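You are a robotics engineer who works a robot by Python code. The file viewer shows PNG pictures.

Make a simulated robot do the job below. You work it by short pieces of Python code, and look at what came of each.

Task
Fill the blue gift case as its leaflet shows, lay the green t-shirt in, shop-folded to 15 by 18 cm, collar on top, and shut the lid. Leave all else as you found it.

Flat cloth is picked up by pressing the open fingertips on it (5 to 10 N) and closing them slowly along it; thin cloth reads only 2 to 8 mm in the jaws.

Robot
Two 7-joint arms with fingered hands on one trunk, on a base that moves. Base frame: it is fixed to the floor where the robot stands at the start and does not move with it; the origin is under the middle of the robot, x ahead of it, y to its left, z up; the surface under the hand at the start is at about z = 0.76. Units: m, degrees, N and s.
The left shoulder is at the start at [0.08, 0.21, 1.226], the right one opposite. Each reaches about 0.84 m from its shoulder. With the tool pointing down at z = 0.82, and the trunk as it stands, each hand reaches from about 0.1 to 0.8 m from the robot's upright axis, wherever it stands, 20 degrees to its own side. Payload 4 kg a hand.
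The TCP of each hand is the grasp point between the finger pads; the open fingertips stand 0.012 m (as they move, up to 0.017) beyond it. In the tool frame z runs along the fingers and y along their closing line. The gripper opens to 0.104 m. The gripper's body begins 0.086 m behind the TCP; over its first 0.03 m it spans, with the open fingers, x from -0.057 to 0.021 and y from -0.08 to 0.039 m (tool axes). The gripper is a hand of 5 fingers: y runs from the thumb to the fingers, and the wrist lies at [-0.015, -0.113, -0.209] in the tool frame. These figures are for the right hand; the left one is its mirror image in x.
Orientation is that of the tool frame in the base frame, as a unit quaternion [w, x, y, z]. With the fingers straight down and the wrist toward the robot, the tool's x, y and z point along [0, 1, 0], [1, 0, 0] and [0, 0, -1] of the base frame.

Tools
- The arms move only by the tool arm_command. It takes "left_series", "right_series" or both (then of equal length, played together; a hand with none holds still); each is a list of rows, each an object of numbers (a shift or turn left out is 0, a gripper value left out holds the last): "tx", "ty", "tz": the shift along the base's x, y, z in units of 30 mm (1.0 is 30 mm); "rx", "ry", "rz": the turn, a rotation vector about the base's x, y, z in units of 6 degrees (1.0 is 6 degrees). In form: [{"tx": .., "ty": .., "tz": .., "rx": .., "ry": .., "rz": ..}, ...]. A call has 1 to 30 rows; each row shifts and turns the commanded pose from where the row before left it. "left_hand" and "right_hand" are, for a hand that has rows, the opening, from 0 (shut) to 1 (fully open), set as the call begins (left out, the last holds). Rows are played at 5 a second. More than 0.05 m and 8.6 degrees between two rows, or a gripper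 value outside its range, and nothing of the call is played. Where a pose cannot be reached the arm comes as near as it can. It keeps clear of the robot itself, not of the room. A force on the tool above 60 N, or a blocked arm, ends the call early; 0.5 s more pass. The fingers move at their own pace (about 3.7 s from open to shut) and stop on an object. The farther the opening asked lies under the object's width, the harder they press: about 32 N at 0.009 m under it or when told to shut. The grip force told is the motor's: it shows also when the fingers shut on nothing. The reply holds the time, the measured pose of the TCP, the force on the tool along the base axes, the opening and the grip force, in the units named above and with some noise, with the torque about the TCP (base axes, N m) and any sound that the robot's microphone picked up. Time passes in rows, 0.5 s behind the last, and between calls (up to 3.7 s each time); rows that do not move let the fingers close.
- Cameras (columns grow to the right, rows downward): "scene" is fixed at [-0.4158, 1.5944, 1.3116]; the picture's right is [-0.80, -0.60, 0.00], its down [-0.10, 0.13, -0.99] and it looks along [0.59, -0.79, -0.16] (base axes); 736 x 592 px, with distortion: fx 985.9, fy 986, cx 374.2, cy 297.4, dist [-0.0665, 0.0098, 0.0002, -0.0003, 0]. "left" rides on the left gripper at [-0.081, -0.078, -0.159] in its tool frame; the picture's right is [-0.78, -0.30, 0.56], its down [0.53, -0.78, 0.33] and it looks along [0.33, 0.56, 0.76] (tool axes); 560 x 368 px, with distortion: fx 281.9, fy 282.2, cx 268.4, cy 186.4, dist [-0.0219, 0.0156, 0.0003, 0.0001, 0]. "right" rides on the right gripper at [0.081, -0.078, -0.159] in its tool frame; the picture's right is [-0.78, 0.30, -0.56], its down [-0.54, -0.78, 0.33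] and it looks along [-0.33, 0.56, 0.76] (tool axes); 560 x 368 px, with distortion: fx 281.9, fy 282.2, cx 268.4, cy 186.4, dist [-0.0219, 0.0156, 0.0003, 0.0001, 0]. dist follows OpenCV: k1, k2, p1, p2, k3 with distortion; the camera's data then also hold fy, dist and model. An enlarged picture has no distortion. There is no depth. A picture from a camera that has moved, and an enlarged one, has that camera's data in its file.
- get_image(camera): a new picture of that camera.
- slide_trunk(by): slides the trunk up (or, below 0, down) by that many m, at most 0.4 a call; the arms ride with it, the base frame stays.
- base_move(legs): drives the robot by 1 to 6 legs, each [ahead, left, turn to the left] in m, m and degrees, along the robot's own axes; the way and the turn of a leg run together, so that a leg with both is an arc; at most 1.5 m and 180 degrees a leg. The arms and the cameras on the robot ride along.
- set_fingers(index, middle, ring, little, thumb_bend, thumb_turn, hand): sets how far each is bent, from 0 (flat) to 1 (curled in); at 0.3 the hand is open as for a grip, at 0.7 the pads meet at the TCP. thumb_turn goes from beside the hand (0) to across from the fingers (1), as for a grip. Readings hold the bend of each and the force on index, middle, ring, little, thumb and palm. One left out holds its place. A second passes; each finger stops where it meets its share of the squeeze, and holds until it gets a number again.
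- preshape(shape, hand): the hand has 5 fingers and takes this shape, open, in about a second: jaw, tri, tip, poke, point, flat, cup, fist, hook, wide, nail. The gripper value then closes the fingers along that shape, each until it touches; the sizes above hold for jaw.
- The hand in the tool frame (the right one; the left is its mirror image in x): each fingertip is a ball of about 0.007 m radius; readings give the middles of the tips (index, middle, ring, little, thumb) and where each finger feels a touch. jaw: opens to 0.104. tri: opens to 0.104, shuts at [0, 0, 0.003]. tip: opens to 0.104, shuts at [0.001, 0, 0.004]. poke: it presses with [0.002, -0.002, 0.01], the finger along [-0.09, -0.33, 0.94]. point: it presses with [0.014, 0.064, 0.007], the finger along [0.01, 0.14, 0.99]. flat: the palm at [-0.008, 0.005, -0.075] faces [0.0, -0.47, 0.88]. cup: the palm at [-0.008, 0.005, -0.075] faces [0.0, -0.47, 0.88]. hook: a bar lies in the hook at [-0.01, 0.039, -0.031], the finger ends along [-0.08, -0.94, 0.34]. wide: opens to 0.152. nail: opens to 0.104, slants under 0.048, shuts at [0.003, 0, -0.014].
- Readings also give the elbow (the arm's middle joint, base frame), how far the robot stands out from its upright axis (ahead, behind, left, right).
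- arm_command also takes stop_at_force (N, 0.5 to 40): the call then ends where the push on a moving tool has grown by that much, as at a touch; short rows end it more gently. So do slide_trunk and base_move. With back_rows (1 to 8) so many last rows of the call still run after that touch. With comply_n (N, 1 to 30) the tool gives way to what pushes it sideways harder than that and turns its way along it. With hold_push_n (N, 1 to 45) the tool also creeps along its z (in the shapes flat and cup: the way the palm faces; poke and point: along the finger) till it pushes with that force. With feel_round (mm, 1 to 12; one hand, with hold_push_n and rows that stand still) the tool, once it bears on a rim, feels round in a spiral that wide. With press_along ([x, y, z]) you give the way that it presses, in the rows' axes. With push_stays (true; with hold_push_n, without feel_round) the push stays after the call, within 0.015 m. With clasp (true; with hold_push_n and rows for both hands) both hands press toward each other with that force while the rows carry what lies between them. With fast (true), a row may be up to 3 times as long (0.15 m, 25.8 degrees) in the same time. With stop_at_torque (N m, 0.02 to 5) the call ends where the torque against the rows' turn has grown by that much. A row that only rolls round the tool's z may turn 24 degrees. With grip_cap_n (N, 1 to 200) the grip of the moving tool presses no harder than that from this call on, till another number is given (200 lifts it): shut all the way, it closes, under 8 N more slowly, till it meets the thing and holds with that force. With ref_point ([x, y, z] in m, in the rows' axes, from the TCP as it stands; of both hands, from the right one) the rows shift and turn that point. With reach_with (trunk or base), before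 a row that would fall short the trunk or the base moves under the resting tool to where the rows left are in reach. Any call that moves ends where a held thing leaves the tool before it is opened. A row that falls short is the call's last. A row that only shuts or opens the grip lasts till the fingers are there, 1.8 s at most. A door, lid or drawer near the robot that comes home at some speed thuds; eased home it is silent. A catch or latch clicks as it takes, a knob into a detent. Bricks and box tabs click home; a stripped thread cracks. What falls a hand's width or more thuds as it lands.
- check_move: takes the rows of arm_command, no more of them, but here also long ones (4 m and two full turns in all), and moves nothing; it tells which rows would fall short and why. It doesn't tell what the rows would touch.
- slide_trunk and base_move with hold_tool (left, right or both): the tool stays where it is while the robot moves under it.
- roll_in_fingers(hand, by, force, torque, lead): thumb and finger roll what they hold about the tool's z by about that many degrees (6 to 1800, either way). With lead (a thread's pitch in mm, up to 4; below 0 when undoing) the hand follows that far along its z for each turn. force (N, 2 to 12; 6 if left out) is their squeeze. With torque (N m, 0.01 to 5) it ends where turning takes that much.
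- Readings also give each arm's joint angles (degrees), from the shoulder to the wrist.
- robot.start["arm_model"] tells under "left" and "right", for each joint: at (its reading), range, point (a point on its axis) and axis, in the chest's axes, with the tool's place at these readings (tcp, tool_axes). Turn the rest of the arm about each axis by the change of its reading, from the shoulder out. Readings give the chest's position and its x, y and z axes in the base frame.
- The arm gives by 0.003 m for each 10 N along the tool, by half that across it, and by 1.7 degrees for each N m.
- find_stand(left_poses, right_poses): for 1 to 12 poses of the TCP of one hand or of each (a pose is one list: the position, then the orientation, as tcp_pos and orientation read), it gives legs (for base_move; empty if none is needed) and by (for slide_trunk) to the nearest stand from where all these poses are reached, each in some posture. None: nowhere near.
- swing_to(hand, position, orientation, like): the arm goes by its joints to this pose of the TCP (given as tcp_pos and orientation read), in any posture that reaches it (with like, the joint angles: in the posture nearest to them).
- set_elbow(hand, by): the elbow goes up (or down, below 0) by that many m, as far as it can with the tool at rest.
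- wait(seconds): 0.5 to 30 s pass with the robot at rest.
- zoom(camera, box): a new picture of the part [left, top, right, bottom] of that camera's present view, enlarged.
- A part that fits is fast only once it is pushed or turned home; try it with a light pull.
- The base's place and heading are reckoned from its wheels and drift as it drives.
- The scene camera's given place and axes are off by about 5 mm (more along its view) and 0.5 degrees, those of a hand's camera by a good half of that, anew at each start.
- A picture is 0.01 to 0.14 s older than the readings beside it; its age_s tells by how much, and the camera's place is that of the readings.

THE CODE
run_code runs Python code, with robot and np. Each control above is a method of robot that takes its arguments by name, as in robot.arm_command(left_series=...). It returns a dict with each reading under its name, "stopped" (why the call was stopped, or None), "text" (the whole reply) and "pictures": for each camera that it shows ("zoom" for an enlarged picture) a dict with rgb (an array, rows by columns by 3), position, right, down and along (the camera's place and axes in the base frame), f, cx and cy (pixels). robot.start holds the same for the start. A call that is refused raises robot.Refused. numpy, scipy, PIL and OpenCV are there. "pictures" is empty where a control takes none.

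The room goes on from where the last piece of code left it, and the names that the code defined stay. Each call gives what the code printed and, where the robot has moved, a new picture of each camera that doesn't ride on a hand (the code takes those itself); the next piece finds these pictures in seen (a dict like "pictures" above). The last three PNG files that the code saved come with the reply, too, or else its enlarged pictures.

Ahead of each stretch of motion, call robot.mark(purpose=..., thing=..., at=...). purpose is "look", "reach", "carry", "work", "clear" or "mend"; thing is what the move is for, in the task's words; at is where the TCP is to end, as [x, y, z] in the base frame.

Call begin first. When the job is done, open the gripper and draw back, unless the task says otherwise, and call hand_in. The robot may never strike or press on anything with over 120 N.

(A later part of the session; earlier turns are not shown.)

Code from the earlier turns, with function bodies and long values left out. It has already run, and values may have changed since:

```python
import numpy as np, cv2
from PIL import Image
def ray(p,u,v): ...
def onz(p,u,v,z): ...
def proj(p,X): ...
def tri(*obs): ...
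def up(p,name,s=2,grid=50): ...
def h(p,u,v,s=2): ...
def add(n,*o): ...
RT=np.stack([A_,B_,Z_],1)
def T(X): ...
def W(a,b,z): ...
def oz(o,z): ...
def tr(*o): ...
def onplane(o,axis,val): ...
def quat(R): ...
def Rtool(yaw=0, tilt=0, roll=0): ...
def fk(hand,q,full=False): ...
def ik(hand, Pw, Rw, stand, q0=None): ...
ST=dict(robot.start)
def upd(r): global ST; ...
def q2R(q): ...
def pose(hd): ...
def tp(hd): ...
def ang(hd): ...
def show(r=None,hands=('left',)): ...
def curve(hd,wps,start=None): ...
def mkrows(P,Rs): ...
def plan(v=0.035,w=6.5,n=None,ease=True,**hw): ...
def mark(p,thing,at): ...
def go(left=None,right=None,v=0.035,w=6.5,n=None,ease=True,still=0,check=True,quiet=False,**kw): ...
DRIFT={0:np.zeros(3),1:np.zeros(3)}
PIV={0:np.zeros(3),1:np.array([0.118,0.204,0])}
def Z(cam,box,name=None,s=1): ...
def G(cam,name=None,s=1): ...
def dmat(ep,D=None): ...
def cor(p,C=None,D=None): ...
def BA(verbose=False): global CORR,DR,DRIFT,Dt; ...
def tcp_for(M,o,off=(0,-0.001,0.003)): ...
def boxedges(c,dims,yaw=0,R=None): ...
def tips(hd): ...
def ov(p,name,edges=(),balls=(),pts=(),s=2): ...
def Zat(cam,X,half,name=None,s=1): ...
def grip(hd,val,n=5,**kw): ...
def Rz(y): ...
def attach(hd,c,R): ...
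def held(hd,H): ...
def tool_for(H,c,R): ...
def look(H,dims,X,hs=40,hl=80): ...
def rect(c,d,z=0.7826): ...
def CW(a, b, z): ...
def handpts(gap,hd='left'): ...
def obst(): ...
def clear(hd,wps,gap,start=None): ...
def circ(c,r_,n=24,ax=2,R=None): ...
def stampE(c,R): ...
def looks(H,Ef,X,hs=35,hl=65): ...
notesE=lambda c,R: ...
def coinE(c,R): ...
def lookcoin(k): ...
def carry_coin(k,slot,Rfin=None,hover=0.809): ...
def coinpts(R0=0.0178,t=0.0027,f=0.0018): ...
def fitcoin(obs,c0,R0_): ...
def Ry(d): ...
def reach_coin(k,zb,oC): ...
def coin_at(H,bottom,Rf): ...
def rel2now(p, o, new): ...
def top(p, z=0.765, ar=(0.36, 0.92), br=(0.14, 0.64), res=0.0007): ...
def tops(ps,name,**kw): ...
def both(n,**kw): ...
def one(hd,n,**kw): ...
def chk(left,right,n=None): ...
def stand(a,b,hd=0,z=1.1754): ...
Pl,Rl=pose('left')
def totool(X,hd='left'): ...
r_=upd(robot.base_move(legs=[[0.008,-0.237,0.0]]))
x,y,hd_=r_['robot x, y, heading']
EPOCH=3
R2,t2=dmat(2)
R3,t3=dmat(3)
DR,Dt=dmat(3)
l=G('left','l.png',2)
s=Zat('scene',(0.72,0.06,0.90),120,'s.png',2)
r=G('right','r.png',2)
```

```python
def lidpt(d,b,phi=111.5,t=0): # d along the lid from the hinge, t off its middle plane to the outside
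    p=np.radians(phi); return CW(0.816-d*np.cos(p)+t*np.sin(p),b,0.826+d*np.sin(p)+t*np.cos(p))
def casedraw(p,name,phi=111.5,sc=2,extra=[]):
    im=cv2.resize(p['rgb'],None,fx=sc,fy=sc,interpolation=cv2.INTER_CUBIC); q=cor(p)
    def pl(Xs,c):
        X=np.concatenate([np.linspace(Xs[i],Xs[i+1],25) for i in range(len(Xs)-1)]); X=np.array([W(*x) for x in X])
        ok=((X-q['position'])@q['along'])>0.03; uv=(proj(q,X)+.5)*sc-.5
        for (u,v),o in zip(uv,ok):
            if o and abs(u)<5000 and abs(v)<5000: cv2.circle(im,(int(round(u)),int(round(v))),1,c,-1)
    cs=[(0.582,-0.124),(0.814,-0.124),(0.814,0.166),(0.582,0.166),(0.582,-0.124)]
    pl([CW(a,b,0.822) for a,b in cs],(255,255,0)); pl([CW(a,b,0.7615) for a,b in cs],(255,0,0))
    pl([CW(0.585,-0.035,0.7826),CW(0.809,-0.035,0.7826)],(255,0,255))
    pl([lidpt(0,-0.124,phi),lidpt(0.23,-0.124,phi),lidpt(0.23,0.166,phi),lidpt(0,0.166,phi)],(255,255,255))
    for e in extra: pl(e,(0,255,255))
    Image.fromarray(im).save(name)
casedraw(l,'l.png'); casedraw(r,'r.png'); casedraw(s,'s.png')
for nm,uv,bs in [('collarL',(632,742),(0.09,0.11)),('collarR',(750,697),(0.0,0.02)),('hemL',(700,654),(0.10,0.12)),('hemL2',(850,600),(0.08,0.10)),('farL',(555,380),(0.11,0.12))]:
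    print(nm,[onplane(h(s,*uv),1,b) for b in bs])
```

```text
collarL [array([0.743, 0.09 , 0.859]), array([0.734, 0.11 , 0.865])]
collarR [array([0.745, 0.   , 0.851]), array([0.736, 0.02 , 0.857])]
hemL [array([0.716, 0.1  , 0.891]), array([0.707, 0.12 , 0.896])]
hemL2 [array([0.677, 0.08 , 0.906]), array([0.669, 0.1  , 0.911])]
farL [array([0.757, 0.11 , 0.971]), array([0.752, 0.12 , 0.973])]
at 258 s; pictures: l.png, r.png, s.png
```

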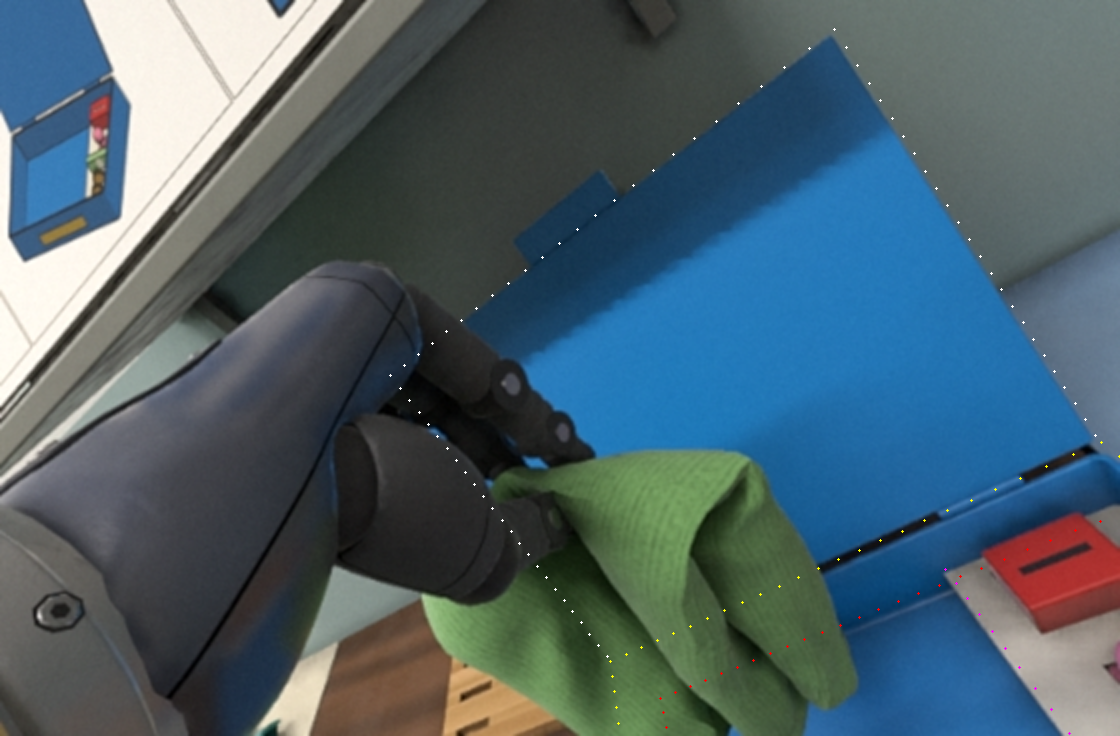

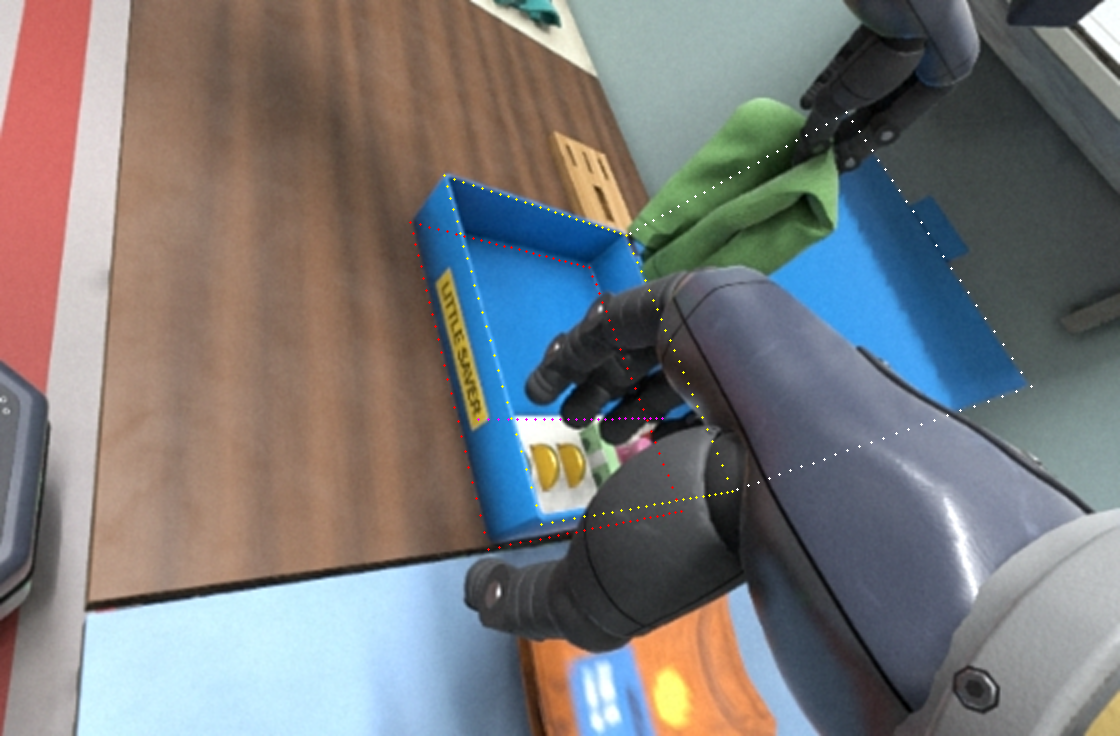

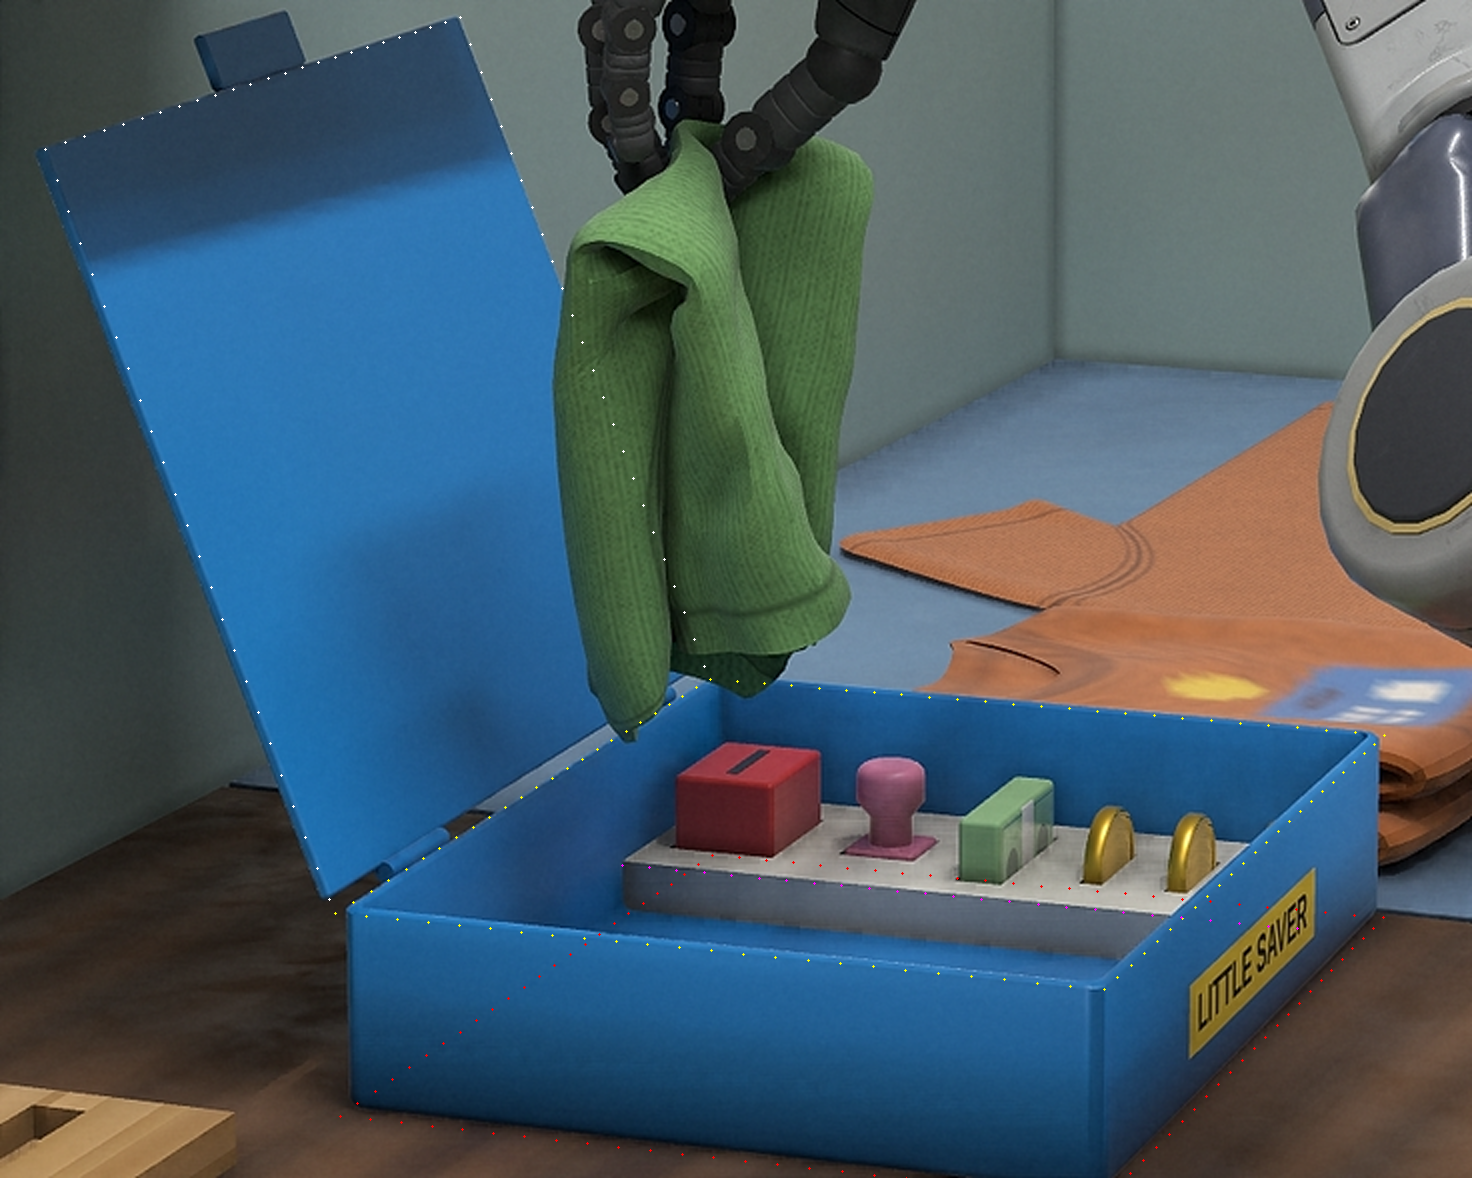

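```python
wp=[((0.776,0.062,0.99),(2,32,0)),((0.778,0.062,0.94),(2,34,0)),((0.752,0.061,0.918),(2,34,0)),((0.727,0.060,0.895),(2,33,0))]
print(clear('left',wp,0.0))
r_=go(left=wp,v=0.011,w=4)
l=G('left','l.png',2); s=Zat('scene',(0.72,0.06,0.86),110,'s.png',2); r=G('right','r.png',2)
```

```text
{'lid': (0.055, 0.61, 0), 'shelf': (0.06, 0.17, 7), 'wall': (0.217, 0.59, 0), 'rim': (0.093, 1.0, 0)}
t 262.3 stopped: None
left tcp [0.727 0.06  0.895] ang [ 2.  32.9 -0.2] F [ 3.1 -1.3  0.9] gap 0.0 grip 16.0 ff [0.0, 0.1, 0.0, 0.0, 0.0, 0.0] q [-11.7, 38.7, -41.3, 72.0, -34.4, -61.5, 63.7]
  | left joints allow a turn about the tool's z of: [170.0, -100.0]
at 262 s; pictures: scene, l.png, s.png, r.png
```

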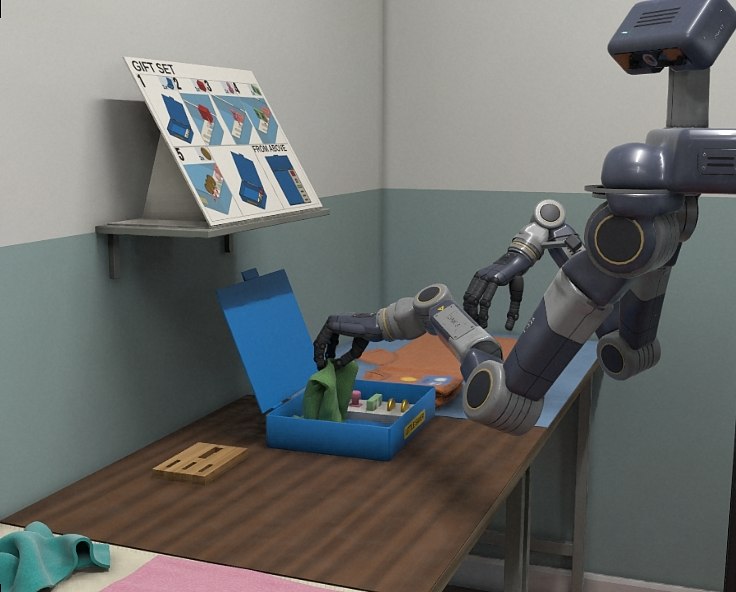

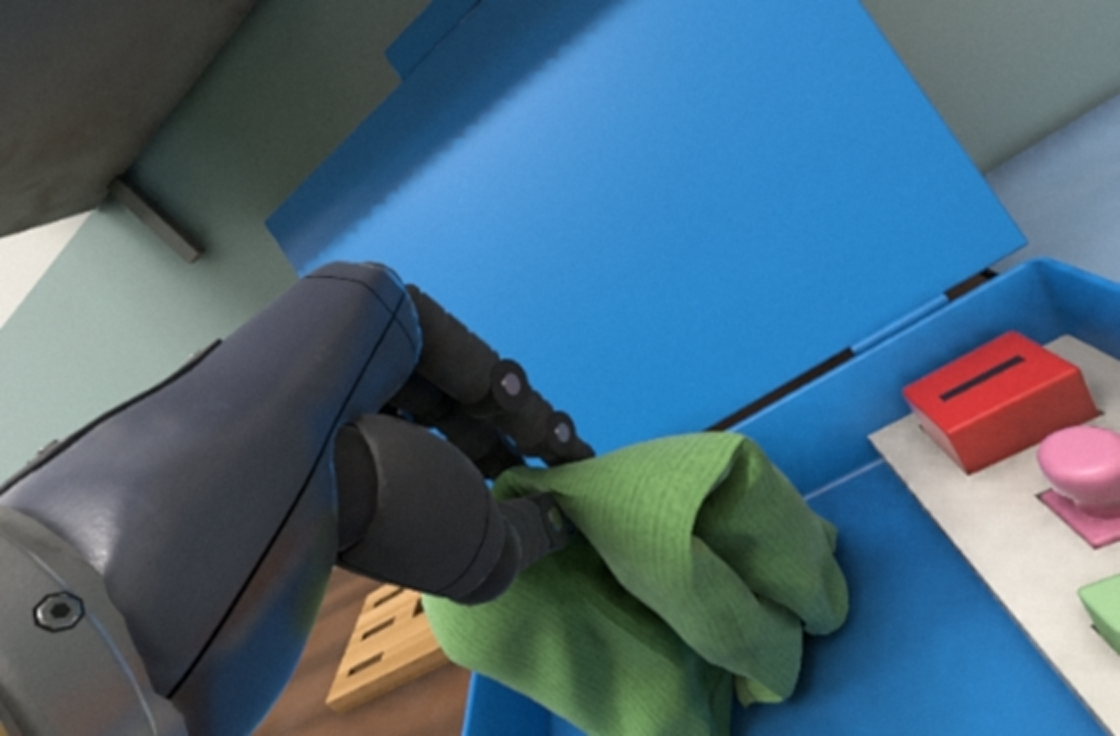

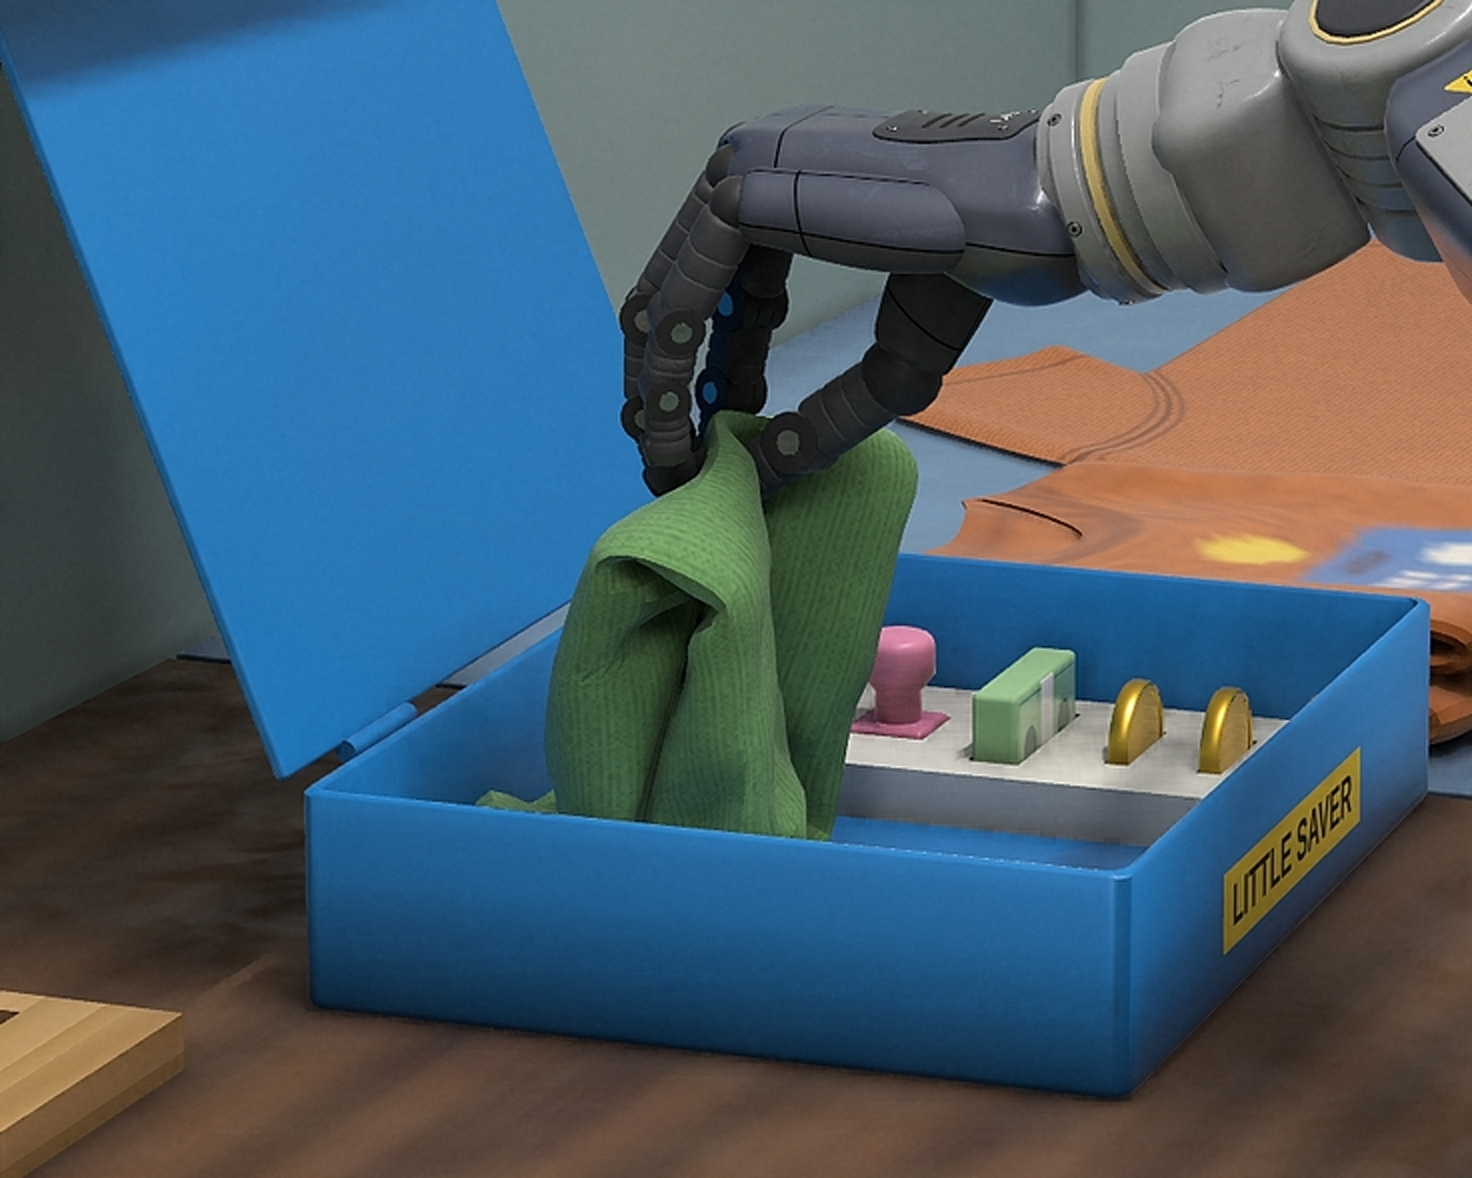

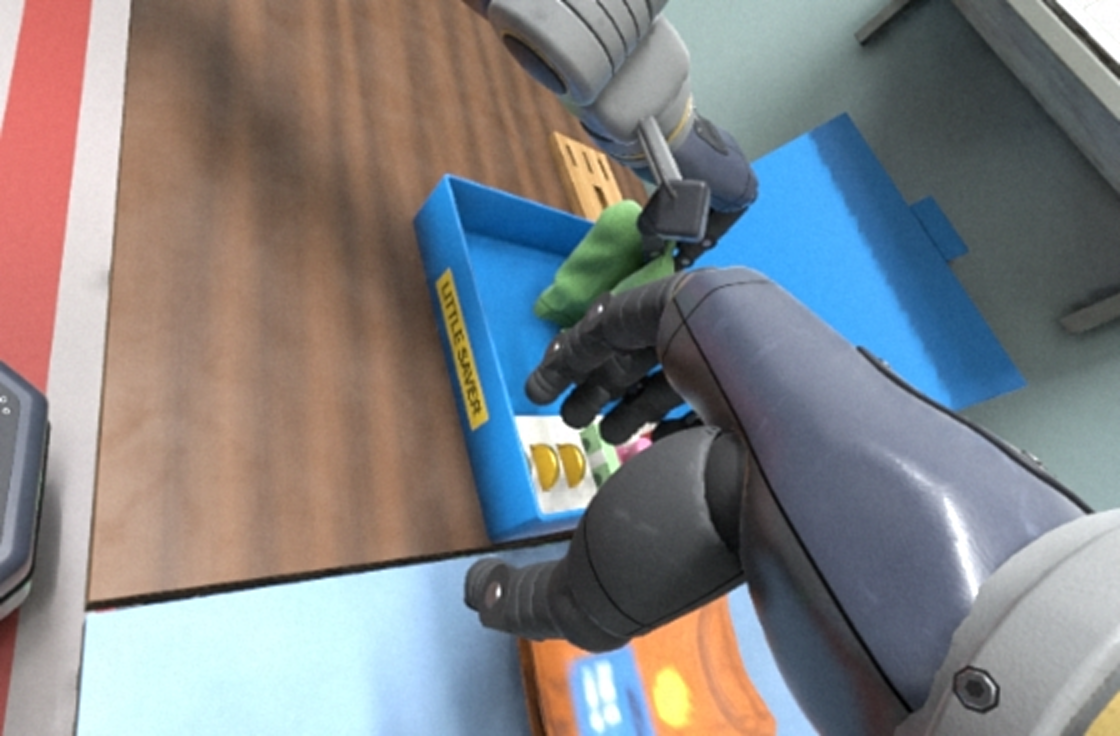

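```python
print('hemR',oz(h(l,770,702),0.768),oz(h(l,740,695),0.768),'collar half R',oz(h(l,832,633),0.768),oz(h(l,833,528),0.768))
print('hemL',oz(h(r,537,313),0.768),oz(h(r,537,313),0.78),oz(h(r,560,325),0.768))
print('collar tip',[onplane(h(s,485,797),2,z) for z in (0.77,0.78,0.79)])
lz=Z('left',[290,220,470,368],'l.png',2); rz=Z('right',[235,85,355,185],'r.png',2)
```

```text
hemR [0.711 0.051 0.768] [0.717 0.062 0.768] collar half R [0.728 0.019 0.768] [0.775 0.001 0.768]
hemL [0.689 0.078 0.768] [0.676 0.068 0.78 ] [0.716 0.069 0.768]
collar tip [array([ 0.833, -0.011,  0.77 ]), array([0.818, 0.02 , 0.78 ]), array([0.802, 0.051, 0.79 ])]
at 262 s; pictures: l.png, r.png
```

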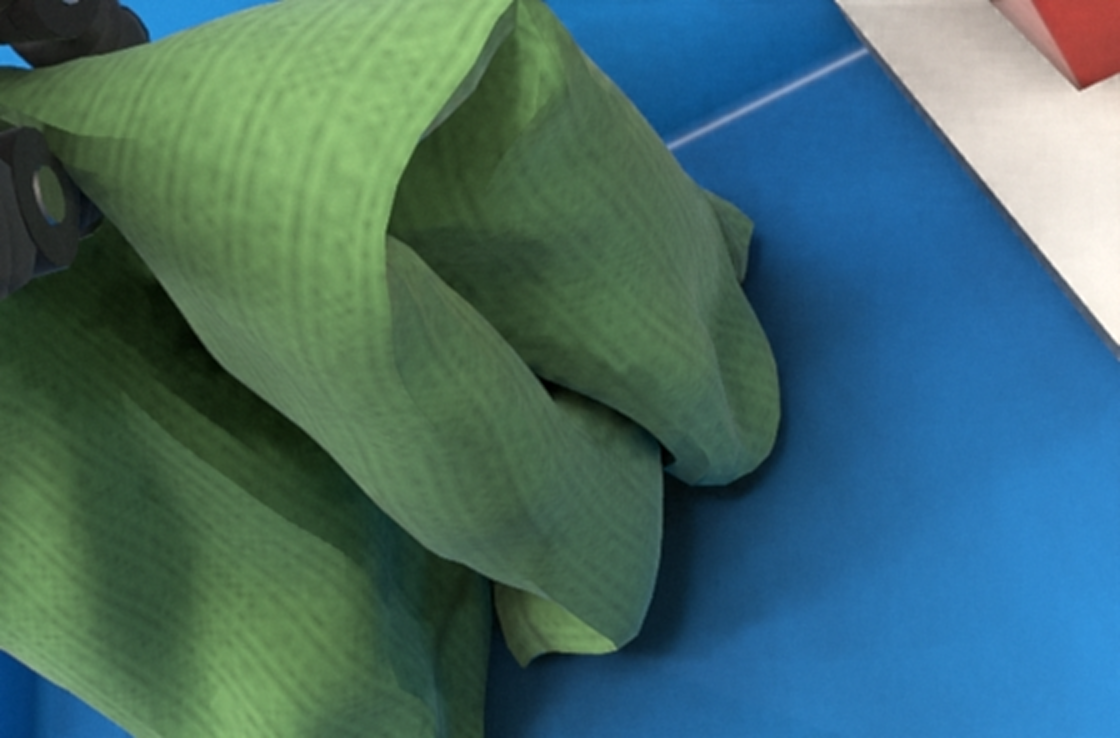

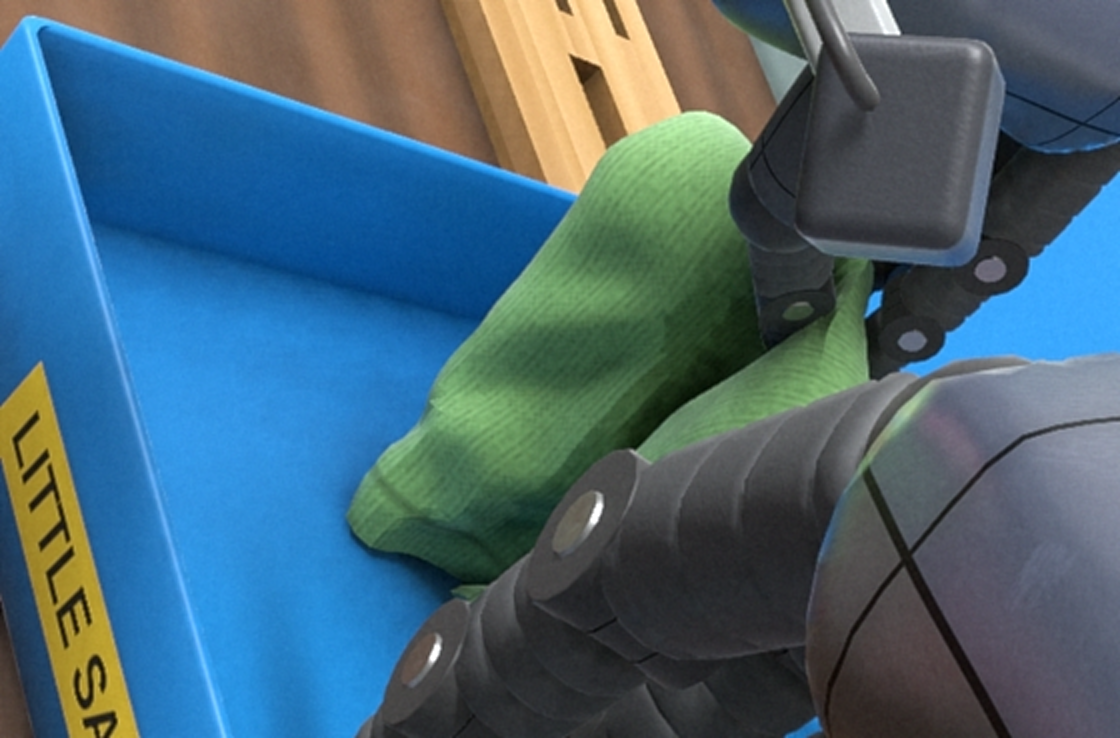

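```python
wp=[((0.70,0.060,0.887),(2,35,0)),((0.668,0.059,0.872),(2,36,0))]
print(clear('left',wp,0.0))
r_=go(left=wp,v=0.010,w=4)
l=G('left','l.png',2); s=Zat('scene',(0.70,0.06,0.84),100,'s.png',2); r=Z('right',[205,75,365,205],'r.png',2)
```

```text
{'lid': (0.087, 0.0, 0), 'shelf': (0.173, 0.0, 7), 'wall': (0.267, 0.0, 22), 'rim': (0.066, 1.0, 6)}
t 264.6 stopped: None
left tcp [0.669 0.059 0.872] ang [ 2.1 36.2  0.3] F [ 2.3  0.  -1.2] gap 0.0 grip 16.2 ff [0.1, 0.0, 0.1, 0.0, 0.0, 0.0] q [-10.3, 28.5, -46.6, 80.3, -45.3, -64.5, 69.6]
  | left joints allow a turn about the tool's z of: [240.0, -120.0]
at 265 s; pictures: scene, l.png, s.png, r.png
```

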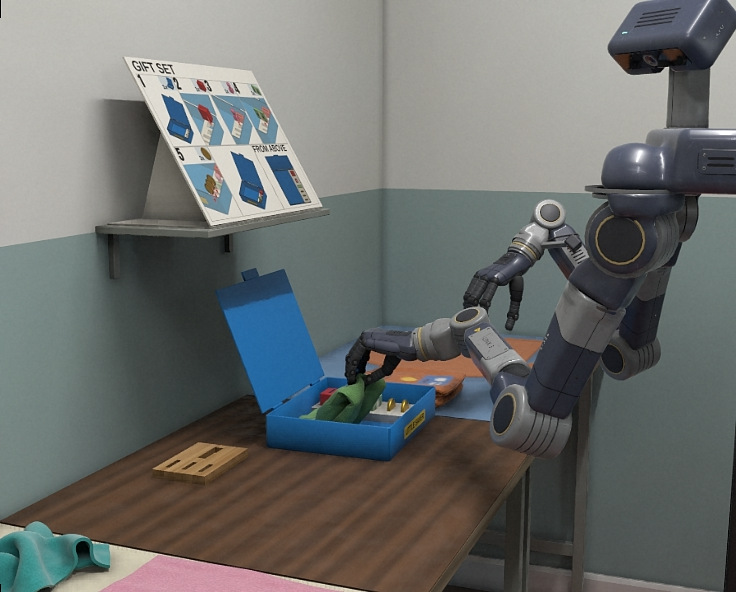

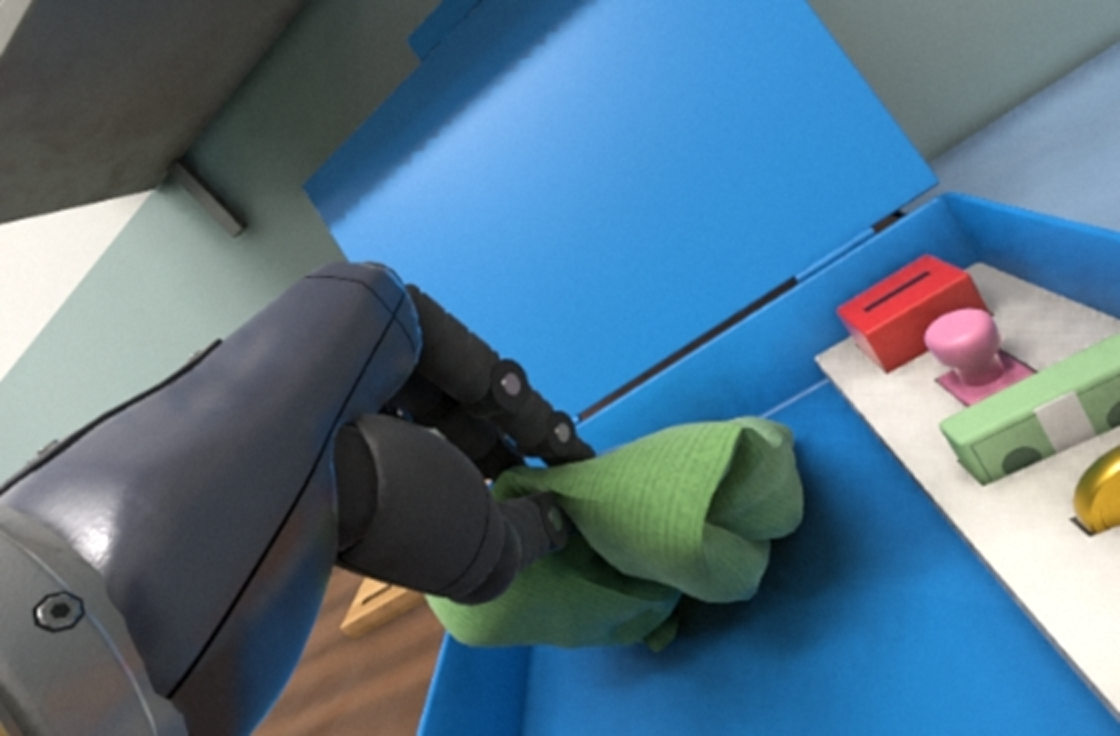

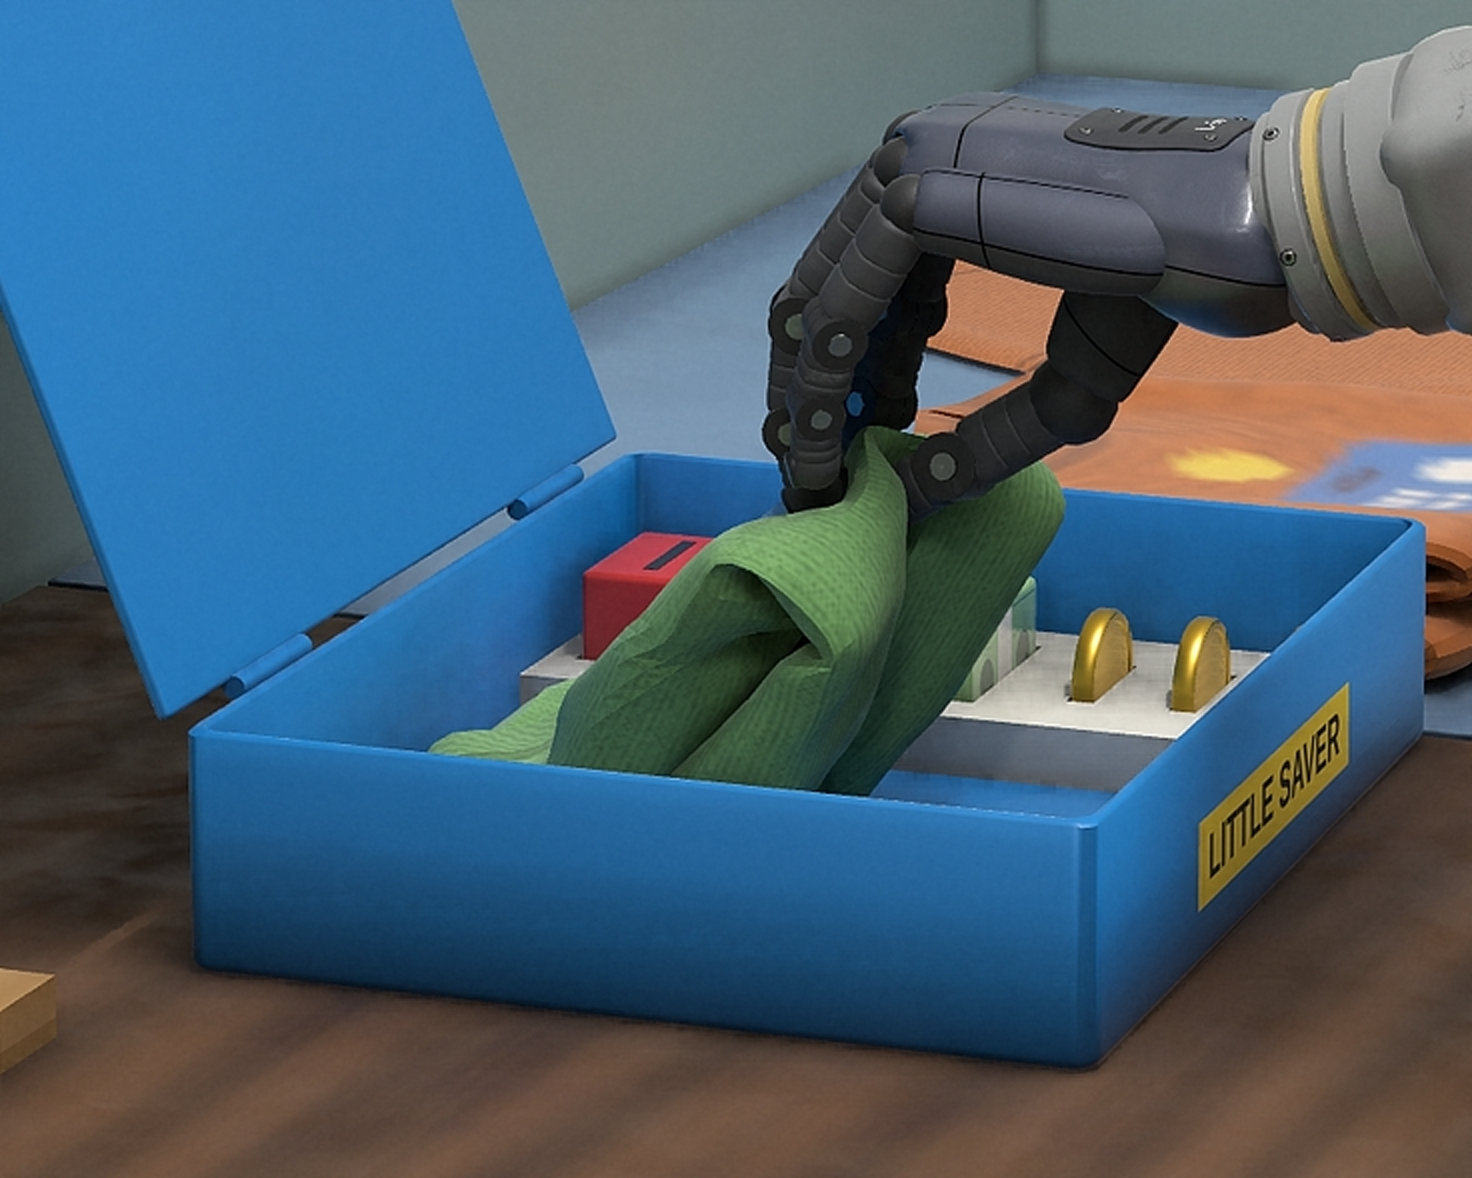

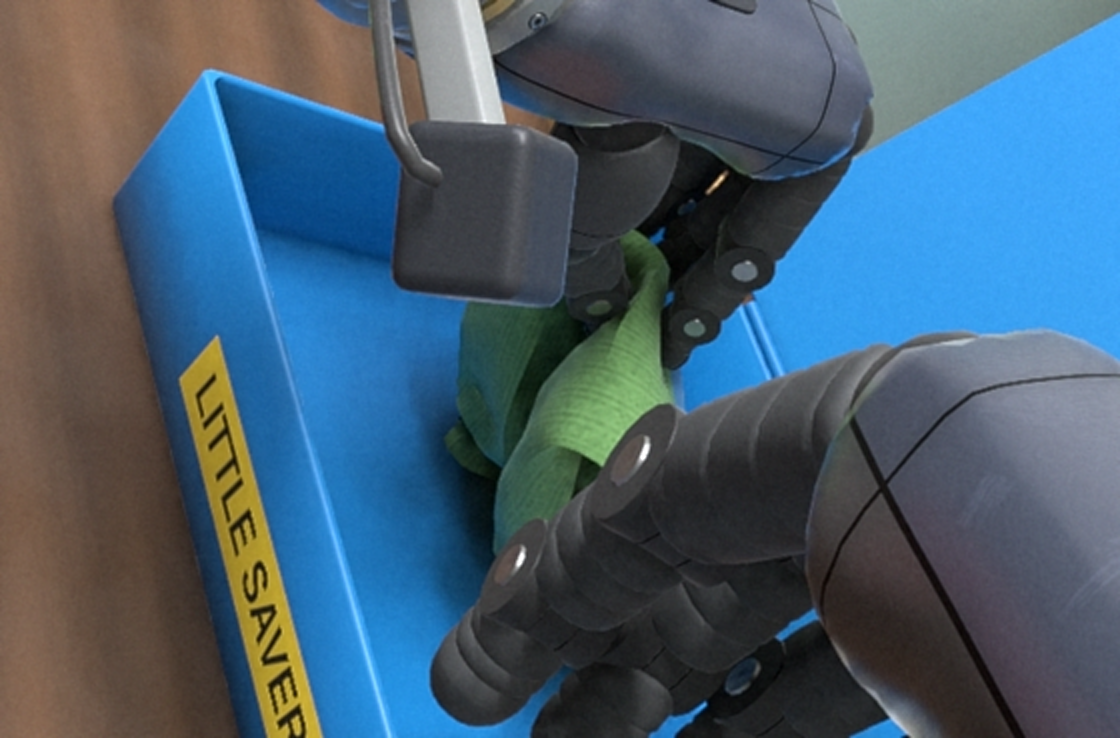

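```python
qL=ST['left_joint angles']; qR=ST['right_joint angles']
c=np.array(ST['chest position']); cT=T(DR@c+Dt); print('chest',cT)
st=stand(cT[0],cT[1],0,c[2])
print(Rtool(0,0,12)[:,2]@RT if False else RT.T@Rtool(0,0,12)[:,2])
for nm,p,an in [('out',(0.70,0.08,1.01),(2,22,0)),('mid',(0.58,0.26,1.0),(0,18,0)),('t0',(0.52,0.32,0.94),(0,8,0)),('t0b',(0.52,0.32,0.94),(0,0,0)),('t1',(0.60,0.32,0.90),(0,-5,0)),('end',(0.69,0.32,0.79),(0,-10,0))]:
    q,e,el,wr=ik('left',W(*p),Rtool(*an),st,qL); print(' L',nm,q.round(0),round(e,1),el,wr)
for nm,pl,pr,ti,ro in [('pinch',(0.69,0.37,0.775),(0.69,0.27,0.775),-2,12),('lift',(0.66,0.37,1.0),(0.66,0.27,1.0),20,6),('over',(0.78,0.105,0.99),(0.78,0.005,0.99),28,0),('end',(0.635,0.10,0.815),(0.635,0.0,0.815),25,0)]:
    q,e,el,wr=ik('left',W(*pl),Rtool(-22,ti,-ro),st,qL); print(' L',nm,q.round(0),round(e,1),el,wr)
    q,e,el,wr=ik('right',W(*pr),Rtool(22,ti,ro),st,[0,30,-30,80,0,-70,30]); print(' R',nm,q.round(0),round(e,1),el,wr)
```

```text
chest [0.089 0.114 1.174]
[-0.     0.208 -0.978]
 L out [-12.  51. -34.  84. -14. -85.  43.] 0.0 [0.388 0.287 0.975] [0.516 0.089 1.162]
 L mid [ 18.  29. -33. 124.  -0. -96.  19.] 0.0 [0.29  0.374 0.905] [0.407 0.275 1.164]
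 L t0 [ 26.  14. -25. 130.   6. -98.   4.] 0.0 [0.215 0.355 0.88 ] [0.378 0.335 1.131]
 L t0b [  26.   23.  -26.  125.   10. -109.    8.] 0.0 [0.255 0.375 0.892] [0.407 0.335 1.149]
 L t1 [ 23.  32. -27. 103.  12. -99.   9.] 0.0 [0.294 0.386 0.91 ] [0.505 0.335 1.118]
 L end [ 17.  39. -27.  68.  13. -76.   8.] 0.0 [0.33  0.382 0.93 ] [0.615 0.335 1.016]
 L pinch [ 25.  39. -14.  57.  38. -73. -34.] 0.0 [0.324 0.4   0.93 ] [0.613 0.464 0.98 ]
 R pinch [-24.  53. -24.  36.  20. -50.  20.] 0.0 [ 0.38  -0.013  0.98 ] [0.613 0.176 0.98 ]
 L lift [ 33.  40. -13.  95.  47. -86. -22.] 0.0 [0.313 0.424 0.933] [0.509 0.471 1.155]
 R lift [-18.  52. -32.  80.   4. -71.  32.] 0.0 [ 0.384 -0.037  0.976] [0.509 0.169 1.155]
 L over [  7.  53. -41.  74.  18. -51.  18.] 0.0 [0.395 0.364 0.984] [0.602 0.193 1.121]
 R over [ 14.  46. -25.  79.  29. -56.  -7.] 0.0 [ 0.363 -0.155  0.954] [ 0.602 -0.083  1.122]
 L end [ 22.  18. -58.  91.  -6. -41.  24.] 0.0 [0.236 0.369 0.886] [0.463 0.186 0.957]
 R end [ 17.   6. -21.  97.  25. -44. -26.] 0.0 [ 0.175 -0.107  0.874] [ 0.463 -0.086  0.957]
at 265 s; pictures: none, as the robot has not moved
```

```python
mark('mend','green t-shirt',(0.695,0.32,0.785))
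wp=[((0.705,0.06,0.92),(2,32,0)),((0.705,0.075,1.0),(2,25,0)),((0.64,0.19,1.02),(1,20,0)),((0.55,0.305,0.995),(0,14,0)),((0.528,0.32,0.945),(0,8,0))]
print(clear('left',wp,0.0))
r_=go(left=wp,v=0.024,w=4)
s=Zat('scene',(0.58,0.32,0.86),120,'s.png',2); l=G('left','l.png',2); r=G('right','r.png',2)
```

```text
{'lid': (0.114, 0.1, 0), 'shelf': (0.11, 0.32, 7), 'wall': (0.283, 0.31, 22), 'rim': (0.066, 0.0, 6)}
t 270.5 stopped: None
left tcp [0.528 0.32  0.945] ang [ 0.   7.8 -0.2] F [ 0.7 -1.3  0.2] gap 0.0 grip 15.5 ff [0.1, 0.0, 0.0, 0.0, 0.1, 0.0] q [24.7, 17.0, -23.7, 128.9, 6.3, -99.3, 4.7]
  | left joints allow a turn about the tool's z of: [230.0, -220.0]
at 271 s; pictures: scene, s.png, l.png, r.png
```

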